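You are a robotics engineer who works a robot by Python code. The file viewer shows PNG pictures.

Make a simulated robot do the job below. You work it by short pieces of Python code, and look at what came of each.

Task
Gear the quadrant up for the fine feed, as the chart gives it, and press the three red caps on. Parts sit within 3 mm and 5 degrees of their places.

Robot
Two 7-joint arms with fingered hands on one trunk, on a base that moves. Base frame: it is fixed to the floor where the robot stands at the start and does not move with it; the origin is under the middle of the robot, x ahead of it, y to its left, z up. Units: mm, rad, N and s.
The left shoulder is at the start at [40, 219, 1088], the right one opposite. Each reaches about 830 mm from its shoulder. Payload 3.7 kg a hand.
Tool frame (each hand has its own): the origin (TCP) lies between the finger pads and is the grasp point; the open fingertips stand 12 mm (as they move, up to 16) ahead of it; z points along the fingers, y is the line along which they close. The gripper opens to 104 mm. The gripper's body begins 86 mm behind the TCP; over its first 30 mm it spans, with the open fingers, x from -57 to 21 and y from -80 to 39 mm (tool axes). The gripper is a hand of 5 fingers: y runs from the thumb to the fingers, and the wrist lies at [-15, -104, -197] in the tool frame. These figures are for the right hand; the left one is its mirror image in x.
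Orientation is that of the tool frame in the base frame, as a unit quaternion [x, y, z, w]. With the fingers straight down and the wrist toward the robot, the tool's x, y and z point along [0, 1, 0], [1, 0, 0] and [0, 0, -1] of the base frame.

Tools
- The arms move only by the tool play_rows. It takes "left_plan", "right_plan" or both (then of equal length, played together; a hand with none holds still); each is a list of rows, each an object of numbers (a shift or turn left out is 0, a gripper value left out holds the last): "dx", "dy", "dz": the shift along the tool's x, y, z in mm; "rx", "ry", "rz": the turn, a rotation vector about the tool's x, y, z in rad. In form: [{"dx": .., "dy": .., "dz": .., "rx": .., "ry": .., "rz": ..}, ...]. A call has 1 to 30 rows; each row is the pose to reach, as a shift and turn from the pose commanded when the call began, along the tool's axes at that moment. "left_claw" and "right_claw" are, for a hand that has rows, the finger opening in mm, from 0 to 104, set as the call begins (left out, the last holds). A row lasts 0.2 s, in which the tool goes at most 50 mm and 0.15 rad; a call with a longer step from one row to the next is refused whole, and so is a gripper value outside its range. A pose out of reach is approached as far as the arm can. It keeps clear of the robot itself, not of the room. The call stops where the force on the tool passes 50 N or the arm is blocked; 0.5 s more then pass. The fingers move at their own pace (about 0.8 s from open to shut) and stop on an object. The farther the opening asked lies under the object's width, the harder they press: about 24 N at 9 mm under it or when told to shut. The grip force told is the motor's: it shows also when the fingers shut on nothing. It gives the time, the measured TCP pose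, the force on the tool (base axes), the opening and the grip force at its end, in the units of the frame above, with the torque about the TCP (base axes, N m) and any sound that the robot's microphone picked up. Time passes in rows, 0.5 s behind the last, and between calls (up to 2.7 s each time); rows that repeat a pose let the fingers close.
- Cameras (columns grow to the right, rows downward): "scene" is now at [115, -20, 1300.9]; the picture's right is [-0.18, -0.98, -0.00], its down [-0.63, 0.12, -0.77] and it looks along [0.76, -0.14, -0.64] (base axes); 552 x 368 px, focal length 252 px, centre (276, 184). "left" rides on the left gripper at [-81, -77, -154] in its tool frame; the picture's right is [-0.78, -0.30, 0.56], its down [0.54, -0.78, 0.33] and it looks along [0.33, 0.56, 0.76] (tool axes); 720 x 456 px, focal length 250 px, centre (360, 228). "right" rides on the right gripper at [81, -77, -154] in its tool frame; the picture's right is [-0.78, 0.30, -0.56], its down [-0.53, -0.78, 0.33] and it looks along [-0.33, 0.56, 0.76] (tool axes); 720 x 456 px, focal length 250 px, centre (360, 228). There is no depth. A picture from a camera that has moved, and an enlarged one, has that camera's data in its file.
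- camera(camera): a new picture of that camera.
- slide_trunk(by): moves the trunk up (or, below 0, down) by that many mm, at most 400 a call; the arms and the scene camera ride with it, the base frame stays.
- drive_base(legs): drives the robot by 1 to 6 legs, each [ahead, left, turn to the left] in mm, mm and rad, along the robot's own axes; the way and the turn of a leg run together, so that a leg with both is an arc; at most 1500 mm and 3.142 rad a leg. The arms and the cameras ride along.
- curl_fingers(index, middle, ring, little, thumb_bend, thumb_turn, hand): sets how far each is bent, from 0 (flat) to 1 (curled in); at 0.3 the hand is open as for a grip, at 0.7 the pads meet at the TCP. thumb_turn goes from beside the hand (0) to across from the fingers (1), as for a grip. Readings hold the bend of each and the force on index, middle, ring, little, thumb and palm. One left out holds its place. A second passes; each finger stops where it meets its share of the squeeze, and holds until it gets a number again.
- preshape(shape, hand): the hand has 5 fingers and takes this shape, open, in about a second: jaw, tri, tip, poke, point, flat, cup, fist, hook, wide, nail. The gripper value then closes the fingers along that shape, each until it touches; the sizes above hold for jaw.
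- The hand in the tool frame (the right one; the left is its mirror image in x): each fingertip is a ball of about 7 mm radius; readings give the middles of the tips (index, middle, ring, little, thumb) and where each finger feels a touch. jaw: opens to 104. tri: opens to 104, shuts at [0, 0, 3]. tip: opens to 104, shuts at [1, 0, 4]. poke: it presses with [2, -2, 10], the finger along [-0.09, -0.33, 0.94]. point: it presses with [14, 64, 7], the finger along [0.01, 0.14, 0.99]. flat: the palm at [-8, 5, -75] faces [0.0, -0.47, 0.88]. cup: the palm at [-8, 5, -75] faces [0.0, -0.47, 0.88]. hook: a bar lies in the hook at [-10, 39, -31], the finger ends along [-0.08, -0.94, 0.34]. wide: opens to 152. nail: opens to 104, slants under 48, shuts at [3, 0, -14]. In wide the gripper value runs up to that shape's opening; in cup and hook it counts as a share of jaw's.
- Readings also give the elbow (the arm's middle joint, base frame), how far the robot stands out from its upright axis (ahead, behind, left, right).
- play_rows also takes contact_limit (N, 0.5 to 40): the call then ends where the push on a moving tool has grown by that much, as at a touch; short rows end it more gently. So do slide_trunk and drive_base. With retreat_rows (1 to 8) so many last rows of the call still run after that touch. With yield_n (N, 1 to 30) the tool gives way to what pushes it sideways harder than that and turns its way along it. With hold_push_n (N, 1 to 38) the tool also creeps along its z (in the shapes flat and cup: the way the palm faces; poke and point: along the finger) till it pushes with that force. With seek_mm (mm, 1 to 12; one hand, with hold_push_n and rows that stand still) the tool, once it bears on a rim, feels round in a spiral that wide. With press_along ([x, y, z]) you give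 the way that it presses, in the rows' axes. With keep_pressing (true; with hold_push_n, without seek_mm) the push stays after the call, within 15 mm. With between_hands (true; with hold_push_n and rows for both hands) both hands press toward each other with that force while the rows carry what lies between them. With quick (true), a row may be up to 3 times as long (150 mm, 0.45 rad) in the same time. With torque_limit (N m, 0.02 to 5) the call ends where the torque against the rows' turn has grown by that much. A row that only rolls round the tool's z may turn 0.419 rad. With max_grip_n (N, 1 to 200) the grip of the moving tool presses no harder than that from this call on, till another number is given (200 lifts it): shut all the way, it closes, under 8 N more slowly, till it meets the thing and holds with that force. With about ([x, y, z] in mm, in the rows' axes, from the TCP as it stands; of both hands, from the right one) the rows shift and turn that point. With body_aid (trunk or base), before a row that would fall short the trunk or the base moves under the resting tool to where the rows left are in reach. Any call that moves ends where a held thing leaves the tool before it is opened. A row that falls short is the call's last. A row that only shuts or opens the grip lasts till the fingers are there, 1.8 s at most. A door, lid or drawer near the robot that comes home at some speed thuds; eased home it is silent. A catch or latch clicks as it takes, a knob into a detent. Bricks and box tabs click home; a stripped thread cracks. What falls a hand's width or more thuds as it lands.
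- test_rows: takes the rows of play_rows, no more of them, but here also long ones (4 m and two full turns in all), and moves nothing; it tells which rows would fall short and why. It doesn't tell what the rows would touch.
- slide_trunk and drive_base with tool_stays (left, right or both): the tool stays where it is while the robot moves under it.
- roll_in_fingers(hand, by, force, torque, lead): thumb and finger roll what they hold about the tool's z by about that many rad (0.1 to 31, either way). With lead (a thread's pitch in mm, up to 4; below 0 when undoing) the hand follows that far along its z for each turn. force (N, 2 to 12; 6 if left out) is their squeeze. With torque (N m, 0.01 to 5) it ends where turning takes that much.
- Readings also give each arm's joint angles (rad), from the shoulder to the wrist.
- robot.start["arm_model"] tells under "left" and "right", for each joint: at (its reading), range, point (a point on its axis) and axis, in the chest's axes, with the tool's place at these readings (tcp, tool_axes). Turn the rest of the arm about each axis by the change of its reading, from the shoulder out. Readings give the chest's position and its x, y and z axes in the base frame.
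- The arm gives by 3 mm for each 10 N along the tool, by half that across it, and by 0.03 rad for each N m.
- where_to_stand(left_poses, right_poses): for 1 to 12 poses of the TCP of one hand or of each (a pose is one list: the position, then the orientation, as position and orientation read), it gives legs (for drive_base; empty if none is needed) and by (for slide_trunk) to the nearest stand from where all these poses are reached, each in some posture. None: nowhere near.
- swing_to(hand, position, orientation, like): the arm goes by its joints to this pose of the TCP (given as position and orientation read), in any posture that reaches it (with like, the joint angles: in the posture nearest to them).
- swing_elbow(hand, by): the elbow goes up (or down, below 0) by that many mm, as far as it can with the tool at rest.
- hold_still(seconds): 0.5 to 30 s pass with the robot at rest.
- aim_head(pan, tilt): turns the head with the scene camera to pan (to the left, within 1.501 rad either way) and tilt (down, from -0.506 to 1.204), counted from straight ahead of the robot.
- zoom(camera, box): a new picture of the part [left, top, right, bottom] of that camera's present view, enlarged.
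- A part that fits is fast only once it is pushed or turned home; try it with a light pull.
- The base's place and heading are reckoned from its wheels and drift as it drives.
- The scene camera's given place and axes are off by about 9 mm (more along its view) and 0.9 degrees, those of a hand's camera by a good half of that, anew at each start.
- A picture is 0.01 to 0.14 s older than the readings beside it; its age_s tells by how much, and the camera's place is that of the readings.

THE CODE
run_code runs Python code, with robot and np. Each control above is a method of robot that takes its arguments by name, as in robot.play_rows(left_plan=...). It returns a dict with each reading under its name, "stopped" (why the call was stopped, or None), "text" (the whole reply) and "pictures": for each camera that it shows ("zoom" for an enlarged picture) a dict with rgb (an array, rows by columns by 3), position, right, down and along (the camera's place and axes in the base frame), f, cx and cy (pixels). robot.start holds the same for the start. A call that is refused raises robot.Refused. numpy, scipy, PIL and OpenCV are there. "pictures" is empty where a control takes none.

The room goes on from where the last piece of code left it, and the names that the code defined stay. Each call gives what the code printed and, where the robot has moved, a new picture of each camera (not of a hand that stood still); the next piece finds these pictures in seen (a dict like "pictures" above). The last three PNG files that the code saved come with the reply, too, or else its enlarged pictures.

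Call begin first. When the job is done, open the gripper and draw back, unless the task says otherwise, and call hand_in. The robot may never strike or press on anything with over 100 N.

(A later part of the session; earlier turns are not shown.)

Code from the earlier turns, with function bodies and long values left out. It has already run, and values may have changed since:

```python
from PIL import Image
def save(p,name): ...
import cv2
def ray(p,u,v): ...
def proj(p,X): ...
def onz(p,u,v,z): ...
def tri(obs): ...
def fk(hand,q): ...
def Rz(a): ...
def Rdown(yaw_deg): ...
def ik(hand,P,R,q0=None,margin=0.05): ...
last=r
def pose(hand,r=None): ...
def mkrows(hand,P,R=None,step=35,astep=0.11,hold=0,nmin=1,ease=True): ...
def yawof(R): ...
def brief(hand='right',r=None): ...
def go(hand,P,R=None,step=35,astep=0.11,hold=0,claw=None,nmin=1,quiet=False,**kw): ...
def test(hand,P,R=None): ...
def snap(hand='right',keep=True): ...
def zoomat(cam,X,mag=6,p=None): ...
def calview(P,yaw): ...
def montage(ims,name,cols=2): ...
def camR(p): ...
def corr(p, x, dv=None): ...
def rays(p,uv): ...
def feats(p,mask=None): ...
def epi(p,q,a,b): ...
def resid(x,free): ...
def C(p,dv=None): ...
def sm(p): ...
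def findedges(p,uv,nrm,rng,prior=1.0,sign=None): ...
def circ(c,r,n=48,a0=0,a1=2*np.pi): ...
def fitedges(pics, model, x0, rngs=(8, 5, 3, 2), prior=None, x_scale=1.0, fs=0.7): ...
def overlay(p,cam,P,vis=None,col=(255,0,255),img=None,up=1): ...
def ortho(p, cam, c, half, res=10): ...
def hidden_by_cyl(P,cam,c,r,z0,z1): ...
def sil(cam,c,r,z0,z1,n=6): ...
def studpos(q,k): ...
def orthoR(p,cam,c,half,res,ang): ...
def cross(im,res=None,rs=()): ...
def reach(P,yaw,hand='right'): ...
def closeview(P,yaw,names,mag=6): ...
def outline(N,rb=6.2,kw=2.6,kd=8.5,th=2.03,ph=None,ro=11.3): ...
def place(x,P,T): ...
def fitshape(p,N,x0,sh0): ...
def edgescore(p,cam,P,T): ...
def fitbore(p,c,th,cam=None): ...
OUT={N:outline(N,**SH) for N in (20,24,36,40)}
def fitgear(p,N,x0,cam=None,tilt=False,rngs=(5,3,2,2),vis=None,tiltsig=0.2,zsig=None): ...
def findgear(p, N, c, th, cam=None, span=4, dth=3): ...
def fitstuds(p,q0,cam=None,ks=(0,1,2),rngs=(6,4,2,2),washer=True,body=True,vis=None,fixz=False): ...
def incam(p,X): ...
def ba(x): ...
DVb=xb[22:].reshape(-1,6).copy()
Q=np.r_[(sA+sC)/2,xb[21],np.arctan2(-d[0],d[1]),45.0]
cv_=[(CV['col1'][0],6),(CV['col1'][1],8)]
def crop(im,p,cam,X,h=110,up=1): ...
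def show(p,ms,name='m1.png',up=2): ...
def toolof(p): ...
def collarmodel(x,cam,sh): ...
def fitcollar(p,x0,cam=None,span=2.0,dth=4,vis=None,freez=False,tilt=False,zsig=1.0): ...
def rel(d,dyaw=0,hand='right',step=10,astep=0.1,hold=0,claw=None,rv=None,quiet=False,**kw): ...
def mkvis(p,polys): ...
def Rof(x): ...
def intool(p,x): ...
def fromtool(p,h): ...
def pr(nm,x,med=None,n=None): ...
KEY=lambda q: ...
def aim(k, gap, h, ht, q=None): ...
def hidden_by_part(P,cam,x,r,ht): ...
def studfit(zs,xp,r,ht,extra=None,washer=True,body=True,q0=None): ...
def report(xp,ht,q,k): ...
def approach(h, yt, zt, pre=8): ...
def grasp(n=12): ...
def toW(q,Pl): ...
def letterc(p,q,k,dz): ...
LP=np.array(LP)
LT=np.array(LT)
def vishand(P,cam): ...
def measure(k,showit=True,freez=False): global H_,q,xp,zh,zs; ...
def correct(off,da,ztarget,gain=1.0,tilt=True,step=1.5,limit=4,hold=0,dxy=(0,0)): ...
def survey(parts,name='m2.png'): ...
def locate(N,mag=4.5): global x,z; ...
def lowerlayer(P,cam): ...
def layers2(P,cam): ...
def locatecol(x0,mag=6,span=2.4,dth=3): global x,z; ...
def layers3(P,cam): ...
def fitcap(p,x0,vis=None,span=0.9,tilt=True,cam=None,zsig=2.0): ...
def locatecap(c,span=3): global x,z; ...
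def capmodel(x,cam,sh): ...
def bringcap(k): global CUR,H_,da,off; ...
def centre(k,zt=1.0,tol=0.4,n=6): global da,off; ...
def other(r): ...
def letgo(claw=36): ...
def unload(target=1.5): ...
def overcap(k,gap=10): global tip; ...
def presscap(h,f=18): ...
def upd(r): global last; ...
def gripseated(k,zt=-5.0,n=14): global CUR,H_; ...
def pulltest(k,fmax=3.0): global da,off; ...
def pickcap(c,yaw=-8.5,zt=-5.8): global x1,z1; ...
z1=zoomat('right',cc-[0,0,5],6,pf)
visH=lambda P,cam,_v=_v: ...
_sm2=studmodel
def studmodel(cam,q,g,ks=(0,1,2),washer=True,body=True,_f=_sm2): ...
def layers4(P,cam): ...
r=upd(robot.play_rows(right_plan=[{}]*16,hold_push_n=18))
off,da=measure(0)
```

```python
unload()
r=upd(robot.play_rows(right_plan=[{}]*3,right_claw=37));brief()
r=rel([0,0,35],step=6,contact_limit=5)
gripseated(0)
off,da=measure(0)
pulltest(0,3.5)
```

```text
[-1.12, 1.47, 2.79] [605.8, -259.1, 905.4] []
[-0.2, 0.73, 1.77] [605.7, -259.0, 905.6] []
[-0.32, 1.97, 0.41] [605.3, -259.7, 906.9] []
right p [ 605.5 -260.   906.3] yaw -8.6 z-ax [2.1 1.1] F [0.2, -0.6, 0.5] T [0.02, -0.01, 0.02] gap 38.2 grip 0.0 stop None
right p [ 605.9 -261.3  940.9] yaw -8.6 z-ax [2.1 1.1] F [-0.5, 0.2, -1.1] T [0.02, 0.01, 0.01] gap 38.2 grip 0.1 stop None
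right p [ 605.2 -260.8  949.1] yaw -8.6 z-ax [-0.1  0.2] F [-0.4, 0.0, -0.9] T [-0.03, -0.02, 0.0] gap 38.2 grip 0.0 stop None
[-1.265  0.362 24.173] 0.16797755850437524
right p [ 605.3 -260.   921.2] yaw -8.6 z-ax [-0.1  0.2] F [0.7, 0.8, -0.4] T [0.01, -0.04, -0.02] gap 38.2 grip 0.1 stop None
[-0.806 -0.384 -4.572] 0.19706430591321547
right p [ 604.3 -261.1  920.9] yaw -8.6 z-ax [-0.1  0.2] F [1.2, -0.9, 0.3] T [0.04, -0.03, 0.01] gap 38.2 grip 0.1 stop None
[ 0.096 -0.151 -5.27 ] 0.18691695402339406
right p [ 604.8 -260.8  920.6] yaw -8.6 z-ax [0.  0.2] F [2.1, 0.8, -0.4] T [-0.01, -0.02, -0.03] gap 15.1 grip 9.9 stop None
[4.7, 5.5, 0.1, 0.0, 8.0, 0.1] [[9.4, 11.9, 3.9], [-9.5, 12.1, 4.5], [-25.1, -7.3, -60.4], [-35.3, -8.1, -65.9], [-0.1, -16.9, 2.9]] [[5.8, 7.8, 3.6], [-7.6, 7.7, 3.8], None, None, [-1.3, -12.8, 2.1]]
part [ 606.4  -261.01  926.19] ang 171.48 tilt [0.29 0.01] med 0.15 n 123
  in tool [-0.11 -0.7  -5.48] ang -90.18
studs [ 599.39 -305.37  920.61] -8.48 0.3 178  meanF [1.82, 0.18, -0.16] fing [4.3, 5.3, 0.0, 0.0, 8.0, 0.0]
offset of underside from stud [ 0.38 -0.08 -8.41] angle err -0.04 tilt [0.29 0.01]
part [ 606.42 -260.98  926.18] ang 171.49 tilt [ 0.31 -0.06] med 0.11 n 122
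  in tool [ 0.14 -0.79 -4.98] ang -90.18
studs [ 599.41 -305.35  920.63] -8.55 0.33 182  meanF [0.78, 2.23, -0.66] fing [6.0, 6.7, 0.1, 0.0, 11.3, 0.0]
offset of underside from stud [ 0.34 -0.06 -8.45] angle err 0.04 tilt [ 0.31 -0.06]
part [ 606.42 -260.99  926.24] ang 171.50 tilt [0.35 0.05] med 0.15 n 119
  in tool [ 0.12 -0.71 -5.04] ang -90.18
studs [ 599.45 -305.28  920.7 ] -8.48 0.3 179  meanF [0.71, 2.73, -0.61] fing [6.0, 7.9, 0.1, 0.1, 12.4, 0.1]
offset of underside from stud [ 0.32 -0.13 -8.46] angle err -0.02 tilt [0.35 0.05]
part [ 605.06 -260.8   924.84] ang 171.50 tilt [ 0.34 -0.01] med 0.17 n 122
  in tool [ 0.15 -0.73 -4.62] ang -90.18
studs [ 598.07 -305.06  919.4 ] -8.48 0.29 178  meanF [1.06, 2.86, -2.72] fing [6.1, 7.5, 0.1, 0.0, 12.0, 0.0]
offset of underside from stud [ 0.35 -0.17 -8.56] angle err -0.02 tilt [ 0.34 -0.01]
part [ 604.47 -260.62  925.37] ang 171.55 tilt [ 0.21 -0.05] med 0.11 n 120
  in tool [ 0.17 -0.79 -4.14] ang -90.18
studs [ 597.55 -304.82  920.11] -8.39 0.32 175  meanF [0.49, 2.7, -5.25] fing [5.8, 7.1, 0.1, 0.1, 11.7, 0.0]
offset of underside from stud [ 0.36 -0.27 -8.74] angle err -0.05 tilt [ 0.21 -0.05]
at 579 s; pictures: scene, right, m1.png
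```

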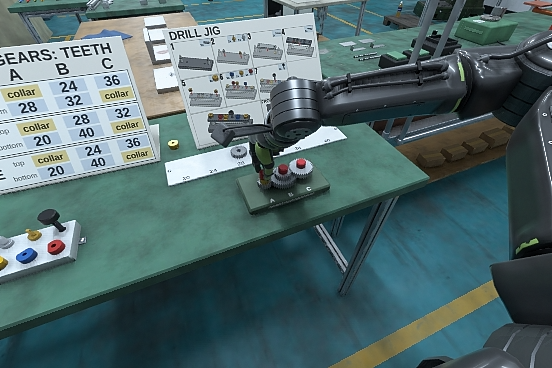

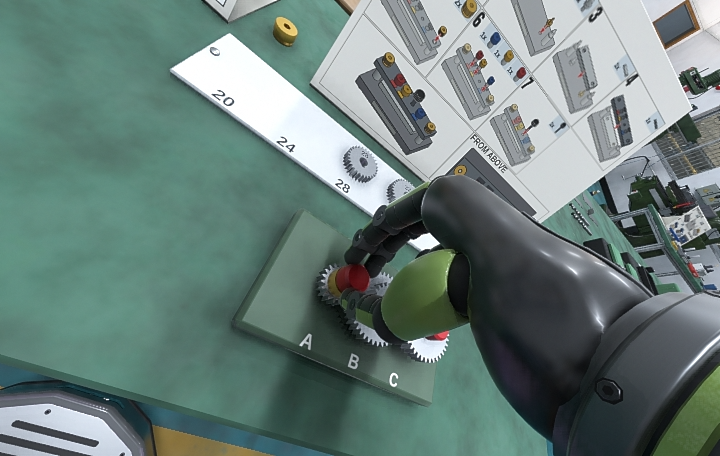

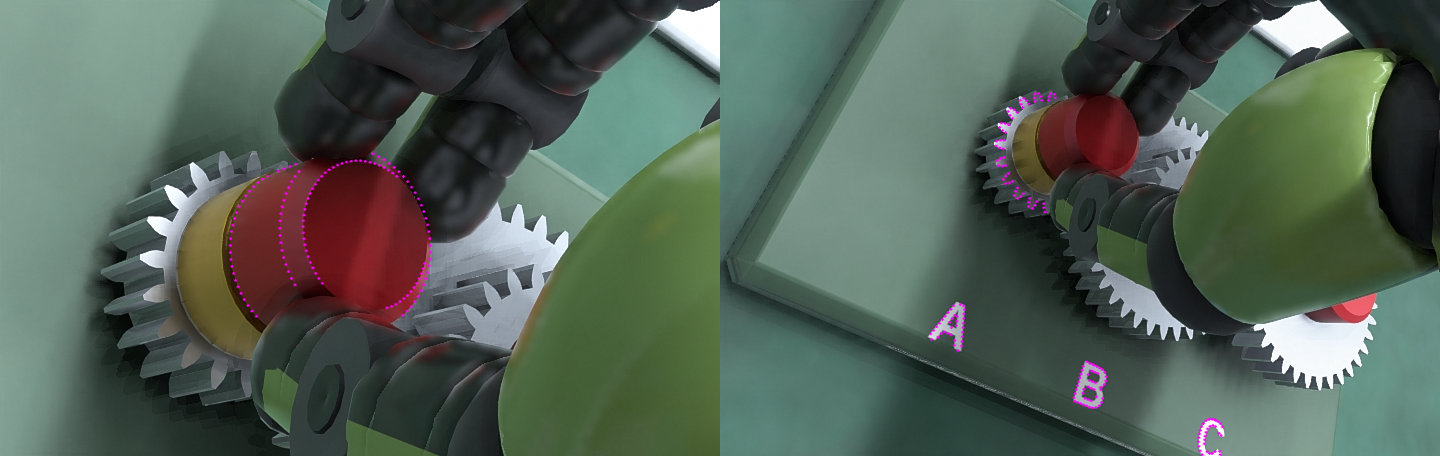

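```python
r=rel([0,0.4,-1.5],hold=1)
letgo()
go('right',[600,-385,985],Rdown(-20),hold=2,claw=60)
upd(robot.hold_still(seconds=1))
pf=snap(keep=False);zs=zoomat('right',toW(Q,np.array([-15,5,-25])),2.6,pf)
def nocaps(P,cam):
    v=vishand(P,cam)
    for k in range(3): v&=~hidden_by_cyl(P,cam,studpos(Q,k),12.5,Q[2]-10,Q[2]+5.5)
    return v
def exf(P,cam): return nocaps(P,cam)&layers4(P,cam)
visH=vishand
q,med,n,ms=studfit(zs,None,0,0,exf,washer=(),body=());print('quadrant',q[:3],np.degrees(q[3]),med,n,' at start',Q[:3],np.degrees(Q[3]))
ims=[show(zs,[ms],None,1)]
for k in range(3):
    c=studpos(q,k)+[0,0,4.5];zz=zoomat('right',c,6,pf);xx,med,n,m=fitcap(zz,np.r_[c,KEY(q)],span=1.5,vis=vishand);print('cap','ABC'[k],'med %.2f'%med,n,end=' ');report(xx,14,q,k)
for k,N,dz in [(0,20,-22.5),(1,40,-22.5),(1,24,-10.5),(2,36,-9.7)]:
    c=studpos(q,k)+[0,0,dz];zz=zoomat('right',c,5 if N<30 else 3.6,pf)
    def vis(P,cam):
        v=nocaps(P,cam)&(np.linalg.norm((P-c)[:,:2],axis=1)>10)
        if dz<-15:
            for kk,r_ in [(0,12),(1,20),(2,29)]: v&=~hidden_by_cyl(P,cam,studpos(q,kk),r_,q[2]-22,q[2]-9.5)
        return v
    P0,T0,K=OUT[N];cam=C(zz);vv=vis(place(np.r_[c,KEY(q)],P0,T0)[0],cam)
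    t=max((edgescore(zz,cam,*place(np.r_[c,KEY(q)+np.radians(t)],P0[vv],T0[vv])),t) for t in np.arange(-170/N,170/N,.25))[1]
    xx,med,n,m=fitgear(zz,N,np.r_[c,KEY(q)+np.radians(t)],tilt=True,vis=vis,rngs=(4,3,2,2));print('gear',N,'med %.2f n %d'%(med,n),end=' ');report(xx,12,q,k)
    if N!=20: ims.append(show(zz,[m],None,1))
montage(ims,'m2.png')
zsc=zoomat('scene',studpos(Q,1)-[0,0,10],6);Image.fromarray(cv2.resize(zsc['rgb'],None,fx=2,fy=2,interpolation=cv2.INTER_CUBIC)).save('m1.png')
```

```text
right p [ 606.1 -260.7  920. ] yaw -8.6 z-ax [-0.1  0.2] F [-0.2, 1.4, -2.8] T [-0.02, 0.01, 0.02] gap 12.5 grip 13.8 stop None
right p [ 606.  -260.8  919.6] yaw -8.6 z-ax [-0.1  0.2] F [0.8, -0.8, 0.7] T [0.02, 0.01, 0.0] gap 12.4 grip 14.1 stop None
   meanF [0.28, -0.75, -0.01]
right p [ 606.1 -260.6  919.9] yaw -8.6 z-ax [-0.1  0.2] F [0.3, 0.6, 0.2] T [-0.02, 0.04, 0.0] gap 36.3 grip 0.1 stop None
right p [ 606.3 -260.5  950.9] yaw -8.6 z-ax [0.  0.2] F [-0.1, 0.3, -0.3] T [0.02, 0.05, 0.01] gap 36.3 grip 0.1 stop None
right p [ 605.5 -261.7  971.5] yaw -8.6 z-ax [-0.1  0.2] F [0.7, 0.1, -0.3] T [0.02, 0.0, -0.03] gap 35.8 grip 0.1 stop None
right p [ 599.5 -386.3  986.6] yaw -20.0 z-ax [-0.  -0.2] F [0.5, -0.5, -0.1] T [-0.01, -0.02, 0.01] gap 58.2 grip 0.0 stop None
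quadrant [ 598.867 -305.118  919.217] -8.54533827451283 0.12413699923988186 133  at start [ 598.771 -305.739  919.705] -8.539561528006248
cap A med 0.15 200 offset of underside from stud [ 0.16  0.02 -9.07] angle err 0.00 tilt [-0.08 -0.05]
cap B med 0.16 200 offset of underside from stud [  0.1   -0.12 -10.18] angle err 0.00 tilt [ 0.01 -0.54]
cap C med 0.16 208 offset of underside from stud [ 0.12 -0.25 -9.28] angle err 0.00 tilt [0.04 0.05]
gear 20 med 0.11 n 92 offset of underside from stud [  0.17  -0.02 -34.44] angle err 4.61 tilt [-0.   -0.06]
gear 40 med 0.08 n 251 offset of underside from stud [  0.11   0.1  -34.01] angle err -2.09 tilt [0.1  0.05]
gear 24 med 0.10 n 173 offset of underside from stud [ -0.03   0.12 -22.6 ] angle err -3.29 tilt [-0.09 -0.03]
gear 36 med 0.08 n 288 offset of underside from stud [  0.1   -0.04 -21.59] angle err 1.93 tilt [ 0.05 -0.06]
at 587 s; pictures: scene, right, m2.png, m1.png
```

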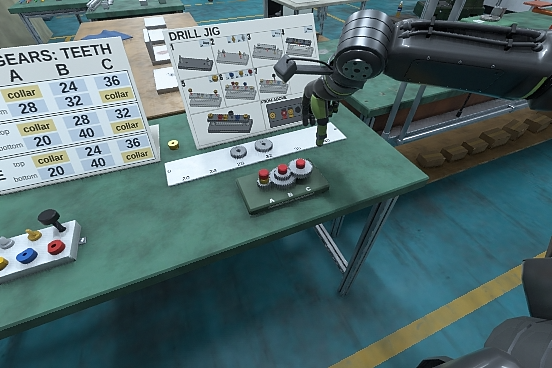

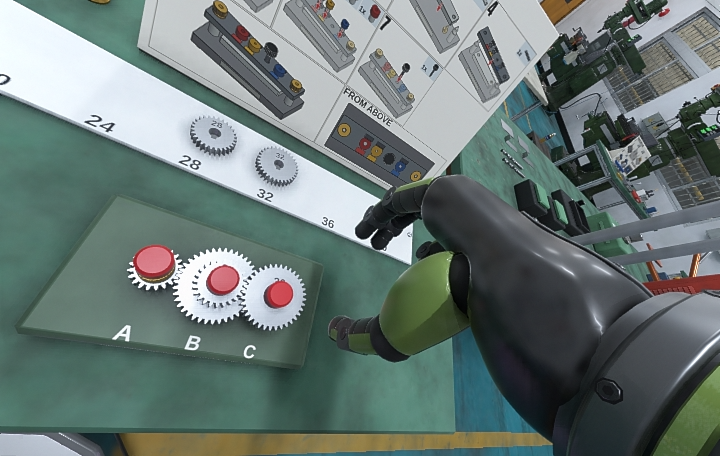

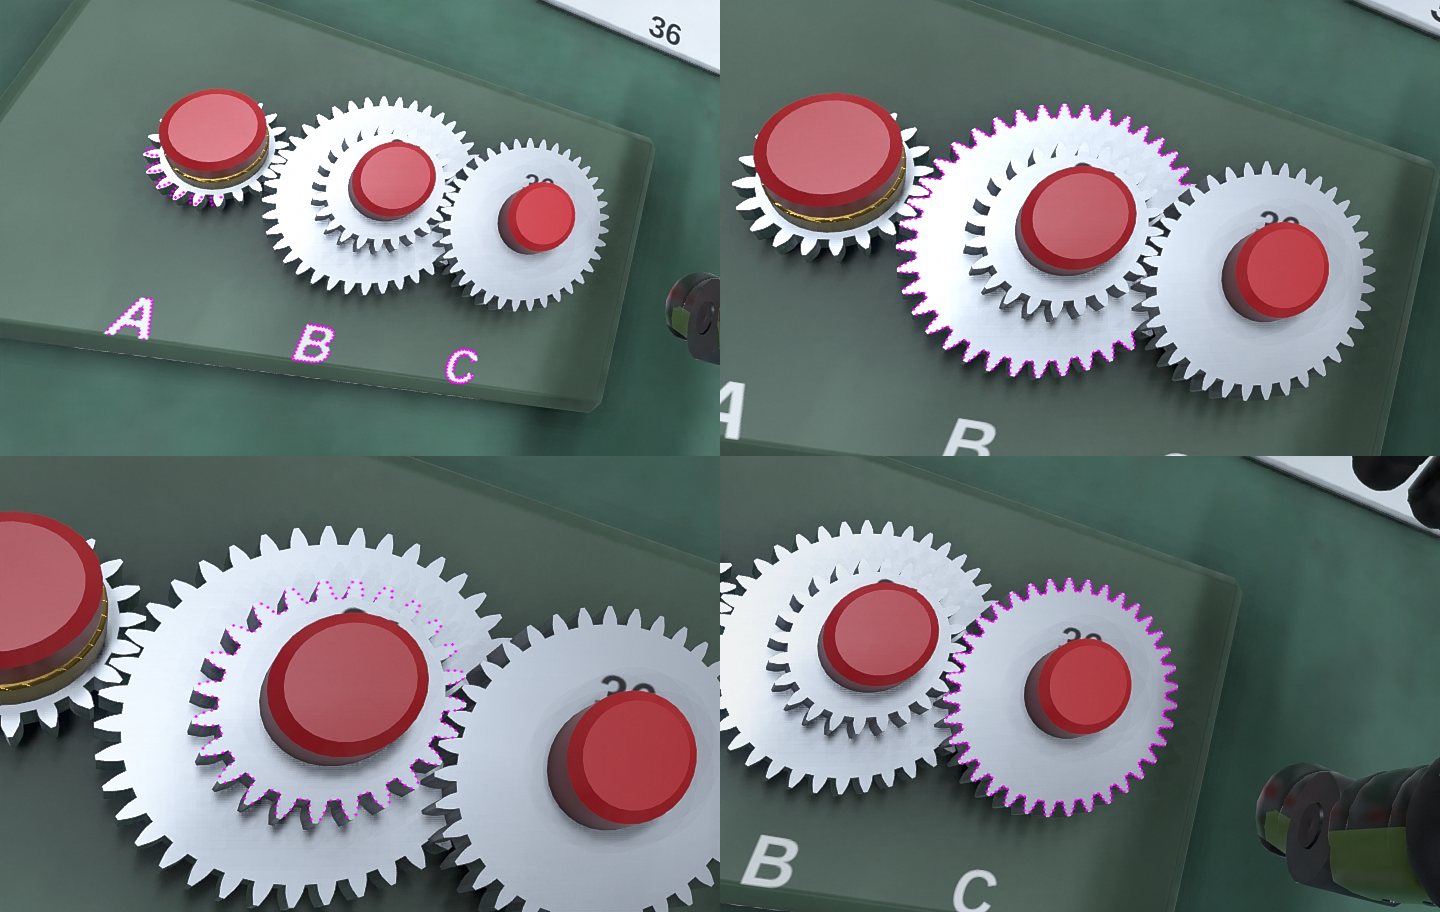

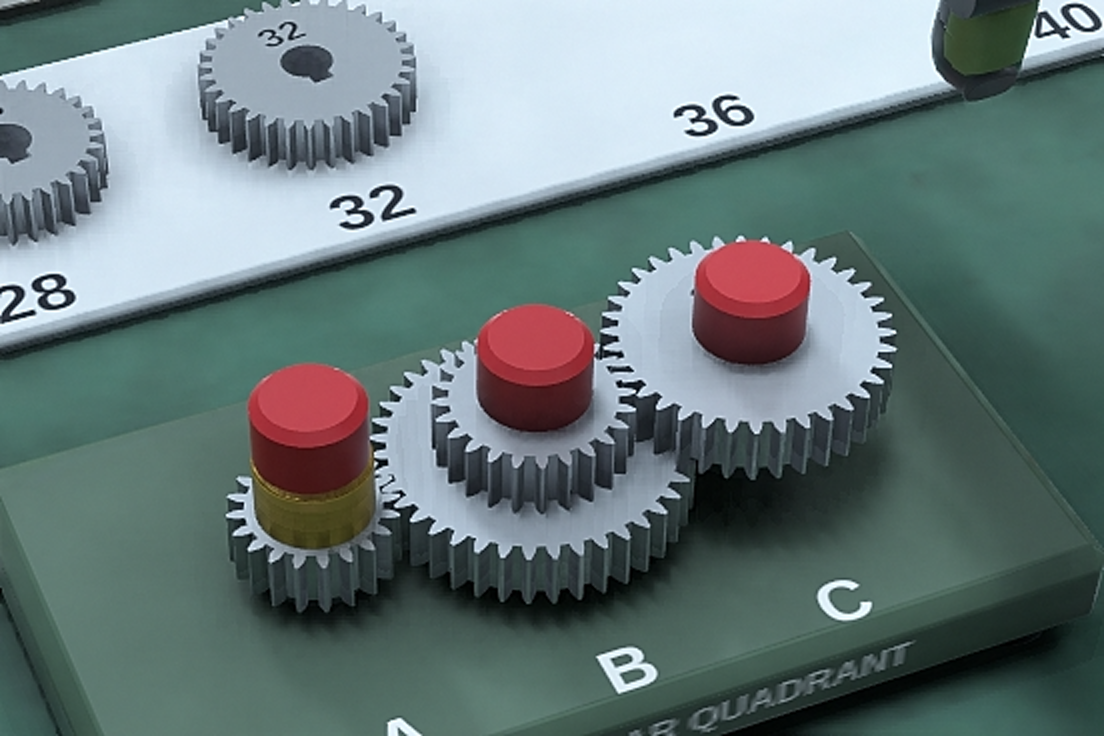

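```python
def unwrap(p,cam,c,th0,r0=10.2,r1=12.2,dz=-0.2):
    a=np.radians(np.arange(-180,180,0.25))+th0;rr=np.linspace(r1,r0,60)
    X=np.stack(np.broadcast_arrays(c[0]+rr[:,None]*np.cos(a)[None],c[1]+rr[:,None]*np.sin(a)[None],c[2]+dz),-1)
    uv=proj(cam,X.reshape(-1,3)).reshape(60,-1,2)-0.5
    im=cv2.remap(p['rgb'],uv[...,0].astype(np.float32),uv[...,1].astype(np.float32),cv2.INTER_CUBIC)
    im=np.r_[im,np.full((14,im.shape[1],3),255,np.uint8)]
    for d in range(-180,180,10): cv2.line(im,((d+180)*4,60),((d+180)*4,66 if d%30 else 73),(255,0,0) if d==0 else (0,0,0),1)
    return im
rows=[]
for (p,vi) in cv_:
    cam=C(p,DVb[vi]);xx,med,n,m=fitcollar(p,[674.7,-129.1,869.5,np.radians(190.7)],cam=cam,span=0.9);rows.append(unwrap(p,cam,xx[:3],xx[3]));print(np.degrees(xx[3]))
def collarA():
    upd(robot.hold_still(seconds=0.5));pf=snap(keep=False);zs=zoomat('right',toW(Q,np.array([-15,5,-25])),2.6,pf)
    q,med,n,ms=studfit(zs,None,0,0,exf,washer=(),body=())
    c=studpos(q,0)+[0,0,4.9];zz=zoomat('right',c-[0,0,12],6,pf);xx,med,n,m=fitcap(zz,np.r_[c,KEY(q)],span=1.5,vis=vishand,tilt=False)
    return zz,unwrap(zz,C(zz),xx[:3]-[0,0,14.3],KEY(q))
zz,u=collarA();rows.append(u)
Image.fromarray(np.concatenate(rows)).save('m1.png');Image.fromarray(cv2.resize(zz['rgb'],None,fx=2,fy=2,interpolation=cv2.INTER_CUBIC)).save('m2.png')
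```

```text
191.0105205711375
190.8541232240282
at 587 s; pictures: scene, m1.png, m2.png
```

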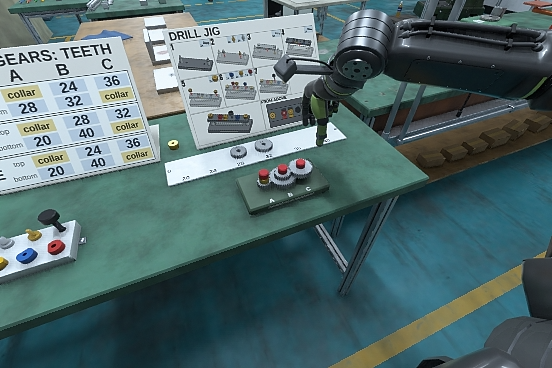

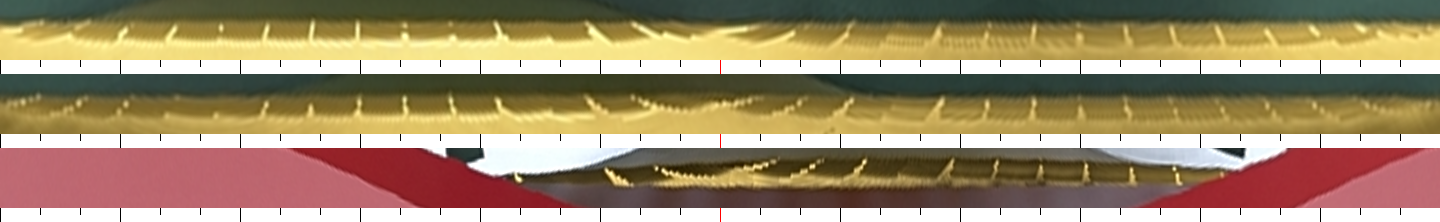

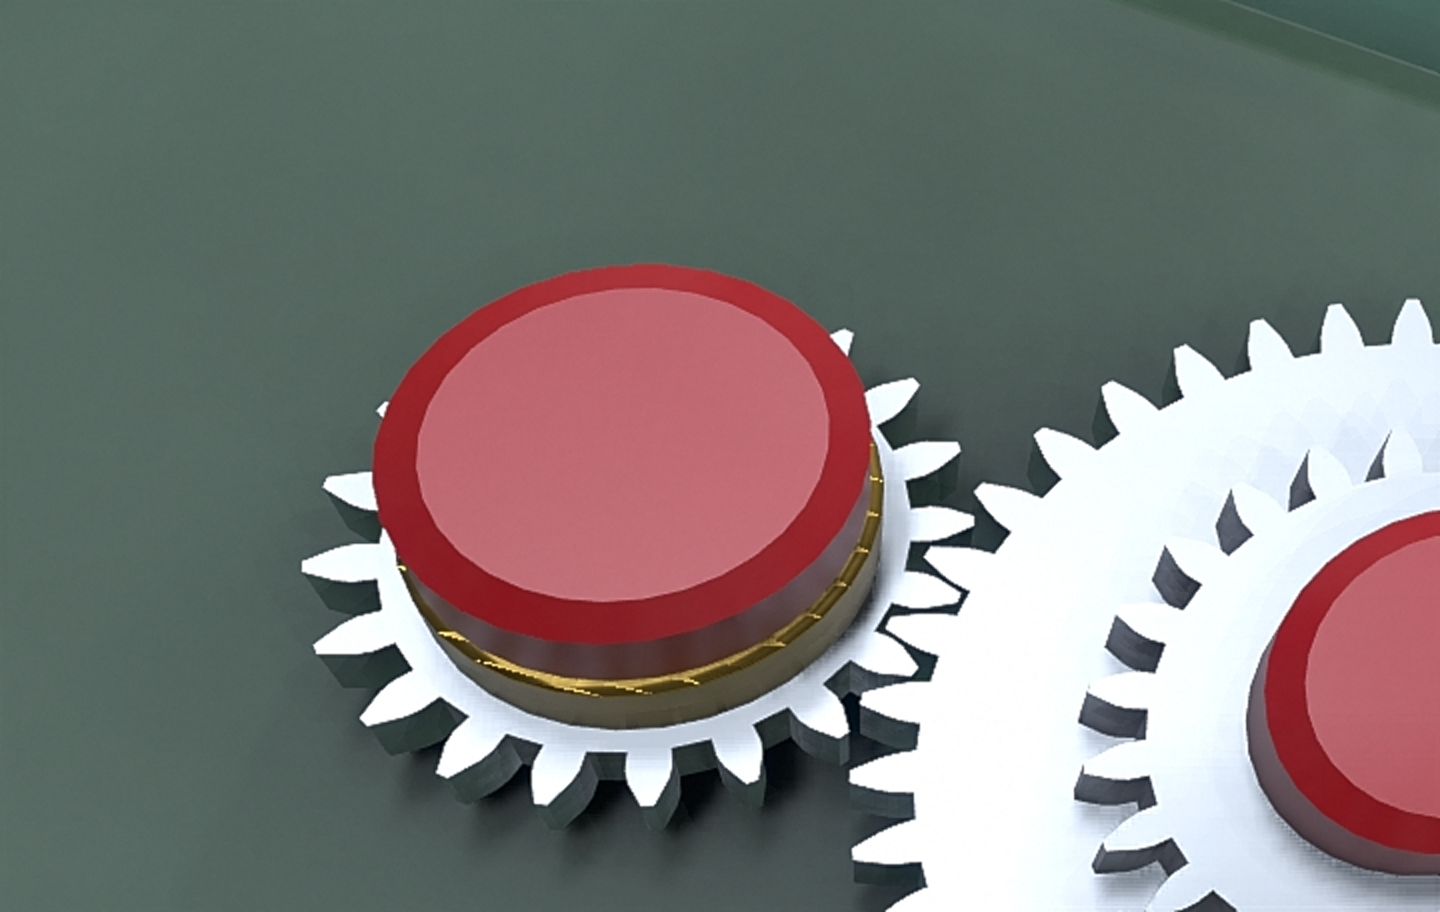

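```python
def trainangles(which=((0,20,-22.5),(1,40,-22.5),(1,24,-10.5),(2,36,-9.7)),fingers=None,name='m2.png'):
    upd(robot.hold_still(seconds=0.5));pf=snap(keep=False);zs=zoomat('right',toW(Q,np.array([-18,10,-25])),2.8,pf)
    cam=C(zs);qq=Q[:4].copy()
    def vis(P,cam): return vishand(P,cam)&(fingers(P,cam) if fingers else True)
    def model(x,i):
        P=toW(x,LP);return cam,P,LT@Rz(x[3]).T,vis(P,cam)
    _,P,T,V=model(qq,0);b=max((edgescore(zs,cam,P[V]+[dx,dy,0],T[V]),dx,dy) for dx in np.arange(-3,3.1,.25) for dy in np.arange(-3,3.1,.25));qq[:2]+=b[1:]
    x,med,n,s=fitedges([zs],model,qq,rngs=(3,2,2,1.5),x_scale=[1,1,1,.02],prior=lambda x:np.r_[(x[3]-Q[3])/0.004*0.3,(x[2]-Q[2])/3*0.3]);q=np.r_[x,45.]
    print('quadrant',q[:3].round(2),np.degrees(q[3]).round(2),round(med,2),n);out={};ims=[]
    for k,N,dz in which:
        c=studpos(q,k)+[0,0,dz];zz=zoomat('right',c,5 if N<30 else 3.6,pf)
        def v2(P,cam):
            v=nocaps(P,cam)&vis(P,cam)&(np.linalg.norm((P-c)[:,:2],axis=1)>10)
            if dz<-15:
                for kk,r_ in [(0,12),(1,20),(2,29)]: v&=~hidden_by_cyl(P,cam,studpos(q,kk),r_,q[2]-22,q[2]-9.5)
            return v
        P0,T0,K=OUT[N];cam=C(zz);vv=v2(place(np.r_[c,KEY(q)],P0,T0)[0],cam)
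        if vv.sum()<20: continue
        t=max((edgescore(zz,cam,*place(np.r_[c,KEY(q)+np.radians(t)],P0[vv],T0[vv])),t) for t in np.arange(-175/N,175/N,.25))[1]
        xx,med,n,m=fitgear(zz,N,np.r_[c,KEY(q)+np.radians(t)],vis=v2,rngs=(4,3,2,2),zsig=0.3);print('gear',N,'med %.2f n %d'%(med,n),end=' ');out[N]=report(xx,12,q,k)[1];ims.append(show(zz,[m],None,1))
    montage(ims,name);return q,out,pf
top=studpos(Q,1)+[0,0,-22.5]
go('right',top+[0,0,70],Rdown(-8.5),claw=77,step=20)
go('right',top+[0,0,25],Rdown(-8.5),step=8,hold=1,contact_limit=3)
for i in range(3):
    q,o,pf=trainangles(which=((1,40,-22.5),));tp,tR=toolof(pf);h=tR.T@(studpos(q,1)+[0,0,-22.5]-tp);print('in tool',h,last['right_finger forces'])
    if np.linalg.norm(h-[0,-.3,-4.3])<1.0 or i==2: break
    r=approach(h,-0.3,-4.3)
    if r['stopped']: break
```

```text
right p [ 598.5 -305.2  965.6] yaw -8.6 z-ax [ 0.1 -0.2] F [0.0, 0.7, 0.1] T [0.01, 0.02, -0.02] gap 77.4 grip 0.0 stop None
right p [ 599.5 -304.3  920.1] yaw -8.2 z-ax [-0.2  0.3] F [-0.2, -0.1, 0.7] T [0.03, 0.0, -0.02] gap 77.4 grip 0.1 stop None
quadrant [ 599.25 -305.7   920.59] -8.58 0.09 105
gear 40 med 0.09 n 194 offset of underside from stud [  0.13   0.16 -34.3 ] angle err -2.11 tilt []
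in tool [-1.468 -0.594 24.462] [0.1, 0.1, 0.0, 0.0, 0.0, 0.1]
right p [ 600.1 -306.1  894. ] yaw -8.2 z-ax [-0.1  0.2] F [-0.2, -0.3, 0.1] T [0.0, 0.01, 0.0] gap 77.4 grip 0.1 stop None
quadrant [ 597.89 -304.41  919.92] -8.57 0.2 101
gear 40 med 0.09 n 173 offset of underside from stud [  0.13   0.15 -34.51] angle err -2.10 tilt []
in tool [ 0.524 -1.038 -4.232] [0.0, 0.0, 0.0, 0.1, 0.1, 0.0]
at 594 s; pictures: scene, right, m2.png
```

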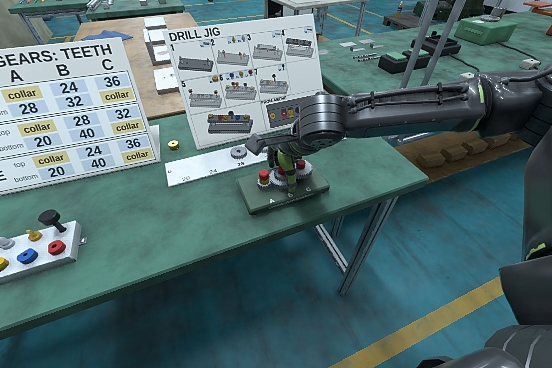

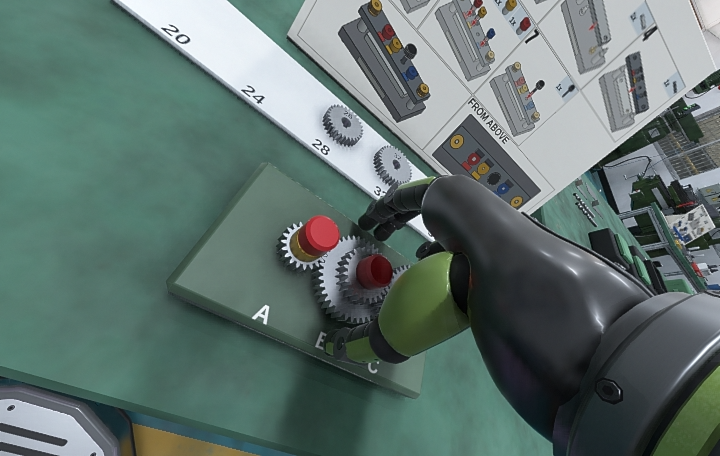

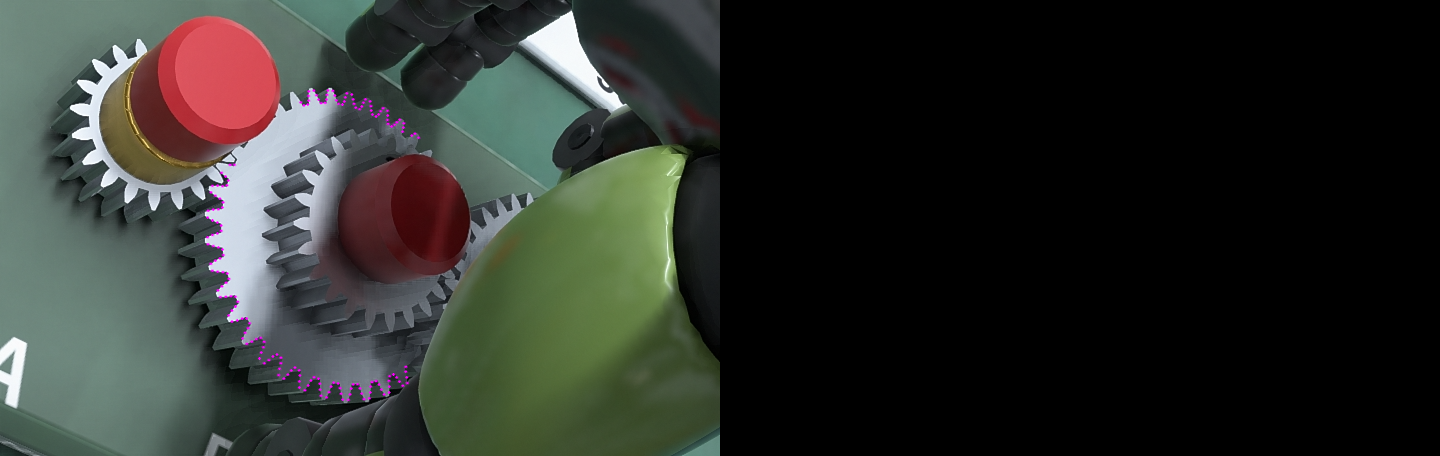

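```python
grasp(8)
W=((0,20,-22.5),(1,40,-22.5),(1,24,-10.5))
q,o,pf=trainangles(W);print(last['right_mean force'])
for i in range(5):
    e=0.4-o[40]
    if abs(e)<0.45: break
    r=rel([0,0,0],dyaw=float(np.clip(e,-1.5,1.5)),astep=0.008,hold=2)
    q,o,pf=trainangles(W)
```

```text
right p [ 600.2 -305.8  894.2] yaw -8.2 z-ax [-0.1  0.2] F [0.1, 0.5, 0.4] T [0.01, -0.02, -0.01] gap 55.7 grip 8.3 stop None
[4.1, 4.1, 0.0, 0.0, 7.6, 0.1] [[9.1, 33.9, 4.4], [-8.6, 33.2, 4.1], [-25.4, -6.5, -62.8], [-36.5, -6.0, -68.1], [-0.5, -38.7, 3.4]] [[7.4, 28.6, 4.2], [-7.9, 28.6, 4.4], None, None, [0.6, -33.1, 3.2]]
quadrant [ 597.91 -304.4   919.92] -8.58 0.13 118
gear 20 med 0.12 n 99 offset of underside from stud [  0.18   0.01 -34.67] angle err 4.63 tilt []
gear 40 med 0.17 n 155 offset of underside from stud [ -0.06   0.08 -34.63] angle err -2.38 tilt []
gear 24 med 0.13 n 117 offset of underside from stud [  0.01   0.   -22.78] angle err -3.43 tilt []
[0.71, 0.6, -0.02]
right p [ 600.4 -305.7  893.9] yaw -6.8 z-ax [-0.1  0.1] F [0.7, 0.2, 1.4] T [-0.03, -0.04, -0.02] gap 55.7 grip 7.8 stop None
   meanF [0.09, 0.14, 0.97]
quadrant [ 598.4  -305.59  919.69] -8.72 0.15 110
gear 20 med 0.12 n 97 offset of underside from stud [  0.18   0.03 -34.61] angle err 4.57 tilt []
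gear 40 med 0.12 n 160 offset of underside from stud [ -0.1    0.14 -34.54] angle err -1.75 tilt []
gear 24 med 0.15 n 113 offset of underside from stud [ -0.03  -0.02 -22.76] angle err -2.85 tilt []
right p [ 599.6 -306.3  893.7] yaw -5.4 z-ax [0.2 0.3] F [0.1, 0.3, 1.3] T [-0.02, 0.05, -0.01] gap 57.2 grip 7.5 stop None
   meanF [0.21, 0.71, 1.14]
quadrant [ 598.47 -305.26  919.23] -8.6 0.16 111
gear 20 med 0.12 n 99 offset of underside from stud [ -0.22   0.13 -34.73] angle err 2.53 tilt []
gear 40 med 0.15 n 148 offset of underside from stud [ -0.26   0.19 -34.47] angle err -0.07 tilt []
gear 24 med 0.10 n 112 offset of underside from stud [ -0.12   0.03 -22.81] angle err -1.09 tilt []
right p [ 599.3 -306.7  893.6] yaw -4.6 z-ax [0.2 0.2] F [0.6, 1.1, 2.2] T [0.03, 0.01, 0.04] gap 56.3 grip 8.3 stop None
   meanF [0.32, 1.16, 1.42]
quadrant [ 598.92 -306.67  920.1 ] -8.65 0.12 111
gear 20 med 0.12 n 98 offset of underside from stud [ -0.14   0.11 -34.9 ] angle err 1.75 tilt []
gear 40 med 0.11 n 165 offset of underside from stud [ -0.26   0.08 -34.6 ] angle err 0.08 tilt []
gear 24 med 0.14 n 114 offset of underside from stud [ -0.09  -0.02 -22.89] angle err -1.00 tilt []
at 602 s; pictures: scene, right, m2.png
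```

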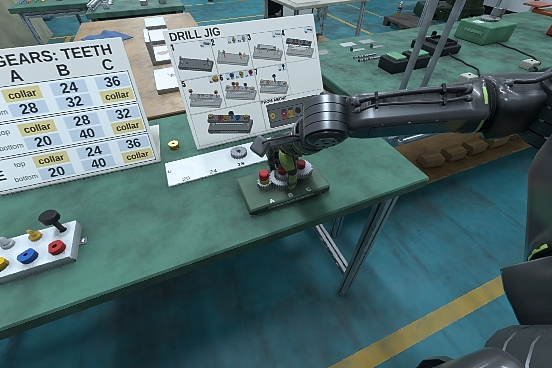

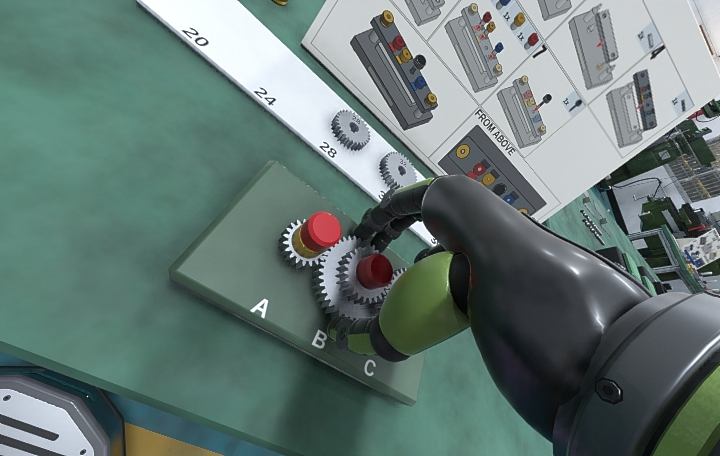

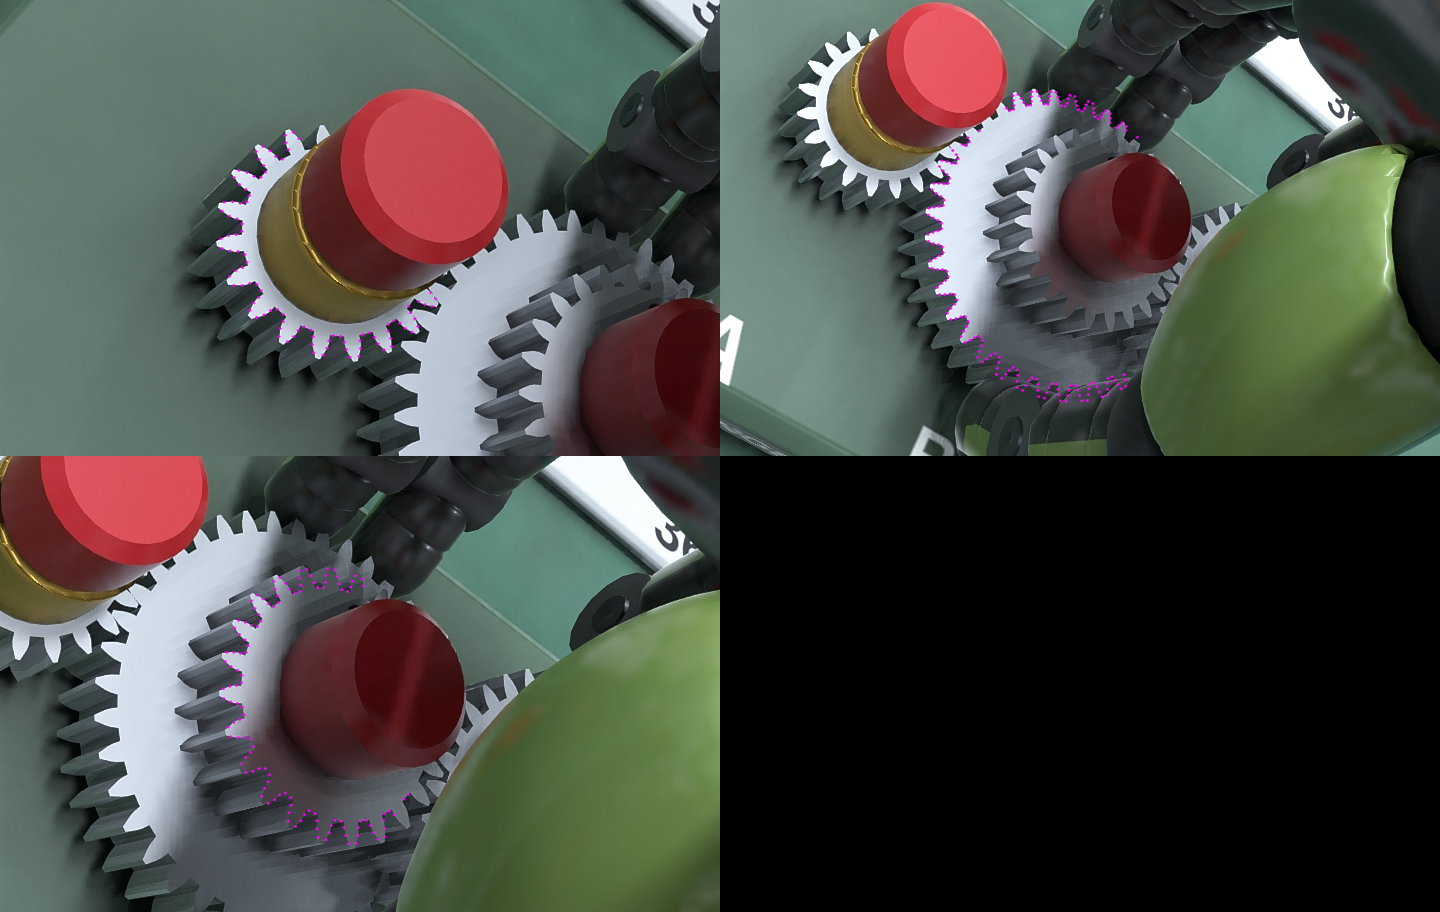

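```python
r=upd(robot.play_rows(right_plan=[{}]*3,right_claw=77));brief()
r=rel([0,0,50],step=7,contact_limit=4)
r=rel([0,0,30],step=15)
go('right',[600,-385,985],Rdown(-20),hold=2)
q,o,pf=trainangles()
for k in range(3):
    c=studpos(q,k)+[0,0,4.5];zz=zoomat('right',c,6,pf);xx,med,n,m=fitcap(zz,np.r_[c,KEY(q)],span=1.5,vis=vishand);print('cap','ABC'[k],'med %.2f'%med,n,end=' ');report(xx,14,q,k)
zz,u=collarA();Image.fromarray(np.concatenate(rows[:2]+[u])).save('m1.png')
```

```text
right p [ 598.5 -306.4  892.8] yaw -4.8 z-ax [0.2 0.2] F [-0.7, -0.2, -0.6] T [0.0, -0.01, 0.01] gap 78.1 grip 0.1 stop None
right p [ 600.2 -305.6  942.2] yaw -4.6 z-ax [0.2 0.2] F [1.1, -0.5, -0.4] T [0.01, 0.01, -0.01] gap 78.1 grip 0.1 stop None
right p [ 599.1 -306.6  972. ] yaw -4.8 z-ax [0.3 0.2] F [0.4, -0.5, 0.5] T [0.0, -0.01, -0.02] gap 78.1 grip 0.1 stop None
right p [ 600.3 -384.   984.9] yaw -20.0 z-ax [-0.3 -0. ] F [-0.4, 0.9, -0.2] T [-0.03, 0.03, 0.01] gap 78.1 grip 0.2 stop None
quadrant [ 599.21 -305.63  920.98] -8.63 0.1 125
gear 20 med 0.12 n 93 offset of underside from stud [ -0.19   0.06 -34.54] angle err 1.70 tilt []
gear 40 med 0.08 n 247 offset of underside from stud [ -0.27  -0.04 -34.24] angle err 0.01 tilt []
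gear 24 med 0.13 n 188 offset of underside from stud [ -0.16  -0.04 -22.76] angle err -1.05 tilt []
gear 36 med 0.07 n 288 offset of underside from stud [  0.12  -0.08 -21.82] angle err 1.93 tilt []
cap A med 0.16 204 offset of underside from stud [ 0.17  0.02 -9.21] angle err 0.00 tilt [ 0.1  -0.03]
cap B med 0.15 200 offset of underside from stud [  0.11  -0.16 -10.34] angle err 0.00 tilt [ 0.1  -0.53]
cap C med 0.13 205 offset of underside from stud [ 0.13 -0.29 -9.44] angle err 0.00 tilt [0.06 0.03]
at 609 s; pictures: scene, right, m2.png, m1.png
```

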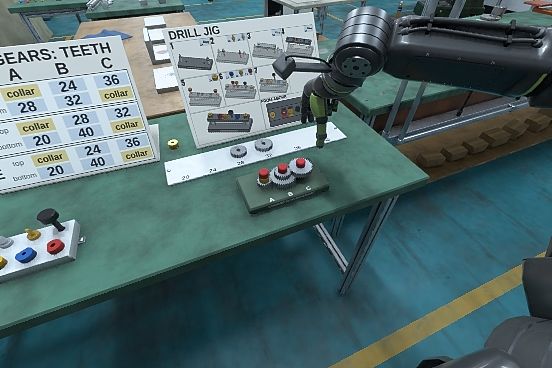

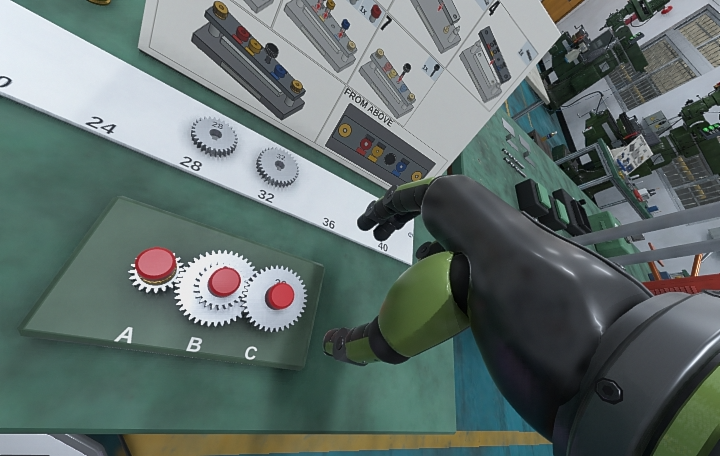

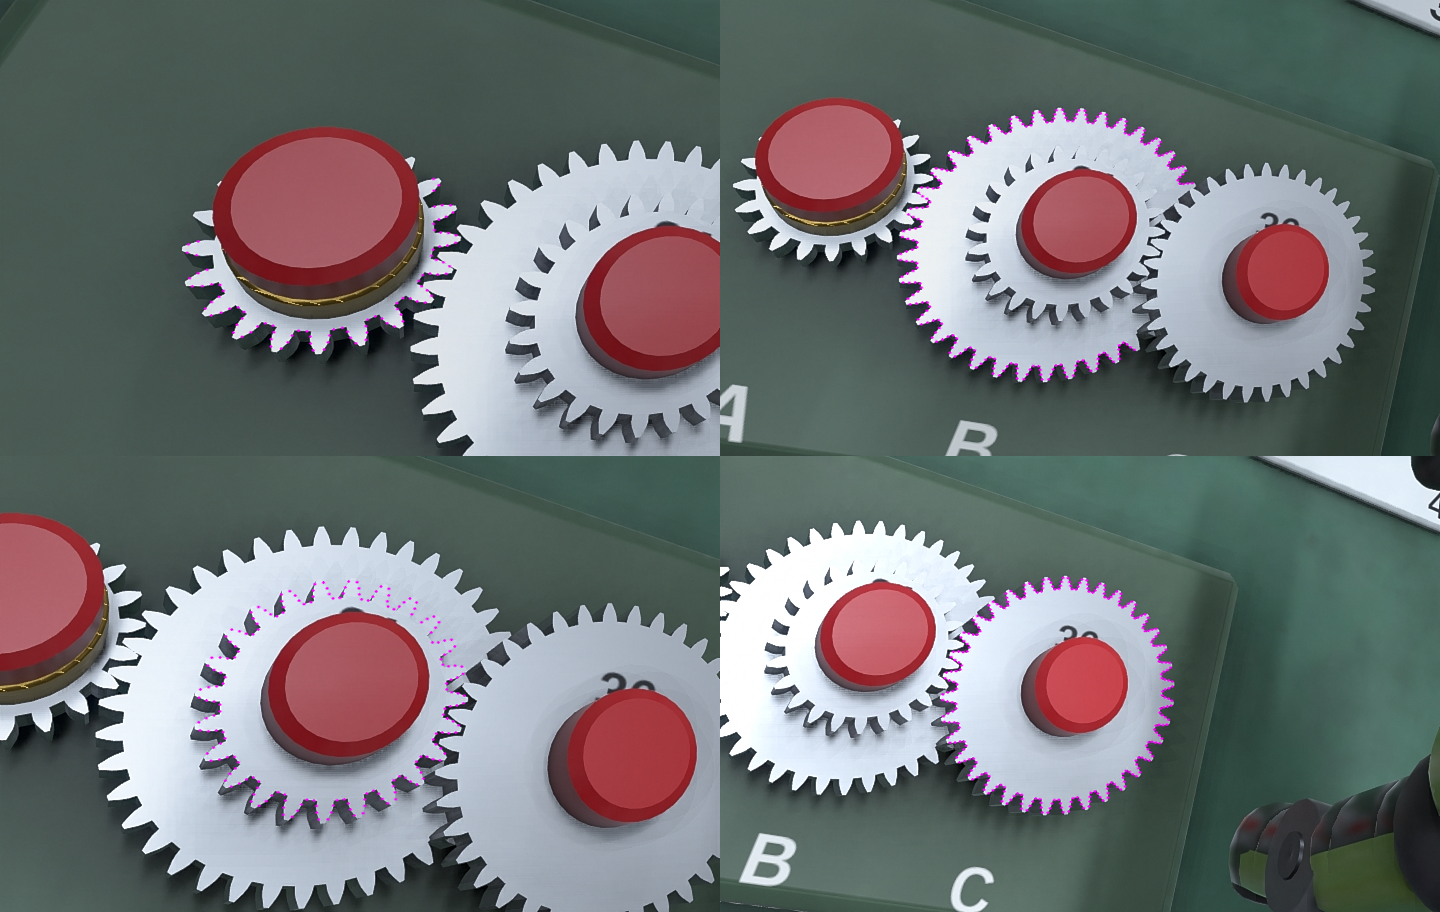

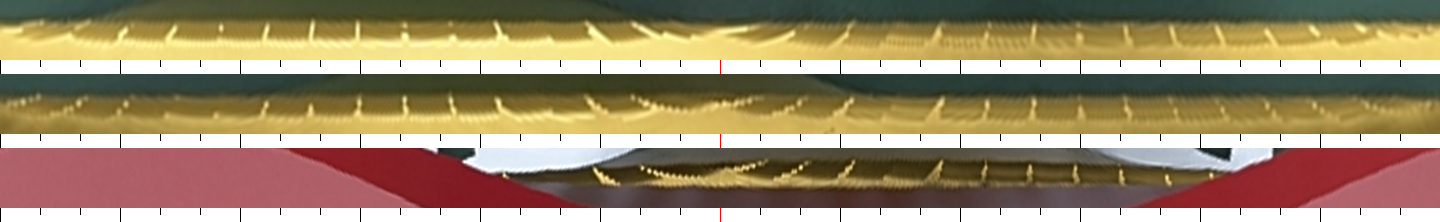

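```python
rel([0,0,60],step=20)
r=upd(robot.preshape(shape='jaw',hand='right'))
go('right',[450,-520,1090],Rdown(-10),claw=104,hold=2)
upd(robot.hold_still(seconds=2))
r=upd(robot.aim_head(pan=-0.1,tilt=0.72))
zsc=zoomat('scene',studpos(Q,1)-[0,0,10],6);Image.fromarray(cv2.resize(zsc['rgb'],None,fx=2,fy=2,interpolation=cv2.INTER_CUBIC)).save('m1.png')
z2=robot.zoom(camera='scene',box=[0,50,460,290])['pictures']['zoom'];Image.fromarray(cv2.resize(z2['rgb'],None,fx=2,fy=2,interpolation=cv2.INTER_CUBIC)).save('m2.png')
```

```text
right p [ 599.8 -385.7 1046.2] yaw -20.0 z-ax [-0.3 -0. ] F [0.3, 0.0, -0.5] T [0.02, 0.01, -0.04] gap 78.2 grip 0.0 stop None
right p [ 451.1 -521.2 1089.2] yaw -10.0 z-ax [-0.3  0.2] F [-0.5, -0.3, 0.1] T [0.0, -0.02, 0.02] gap 103.0 grip 0.1 stop None
at 617 s; pictures: scene, right, m1.png, m2.png
```

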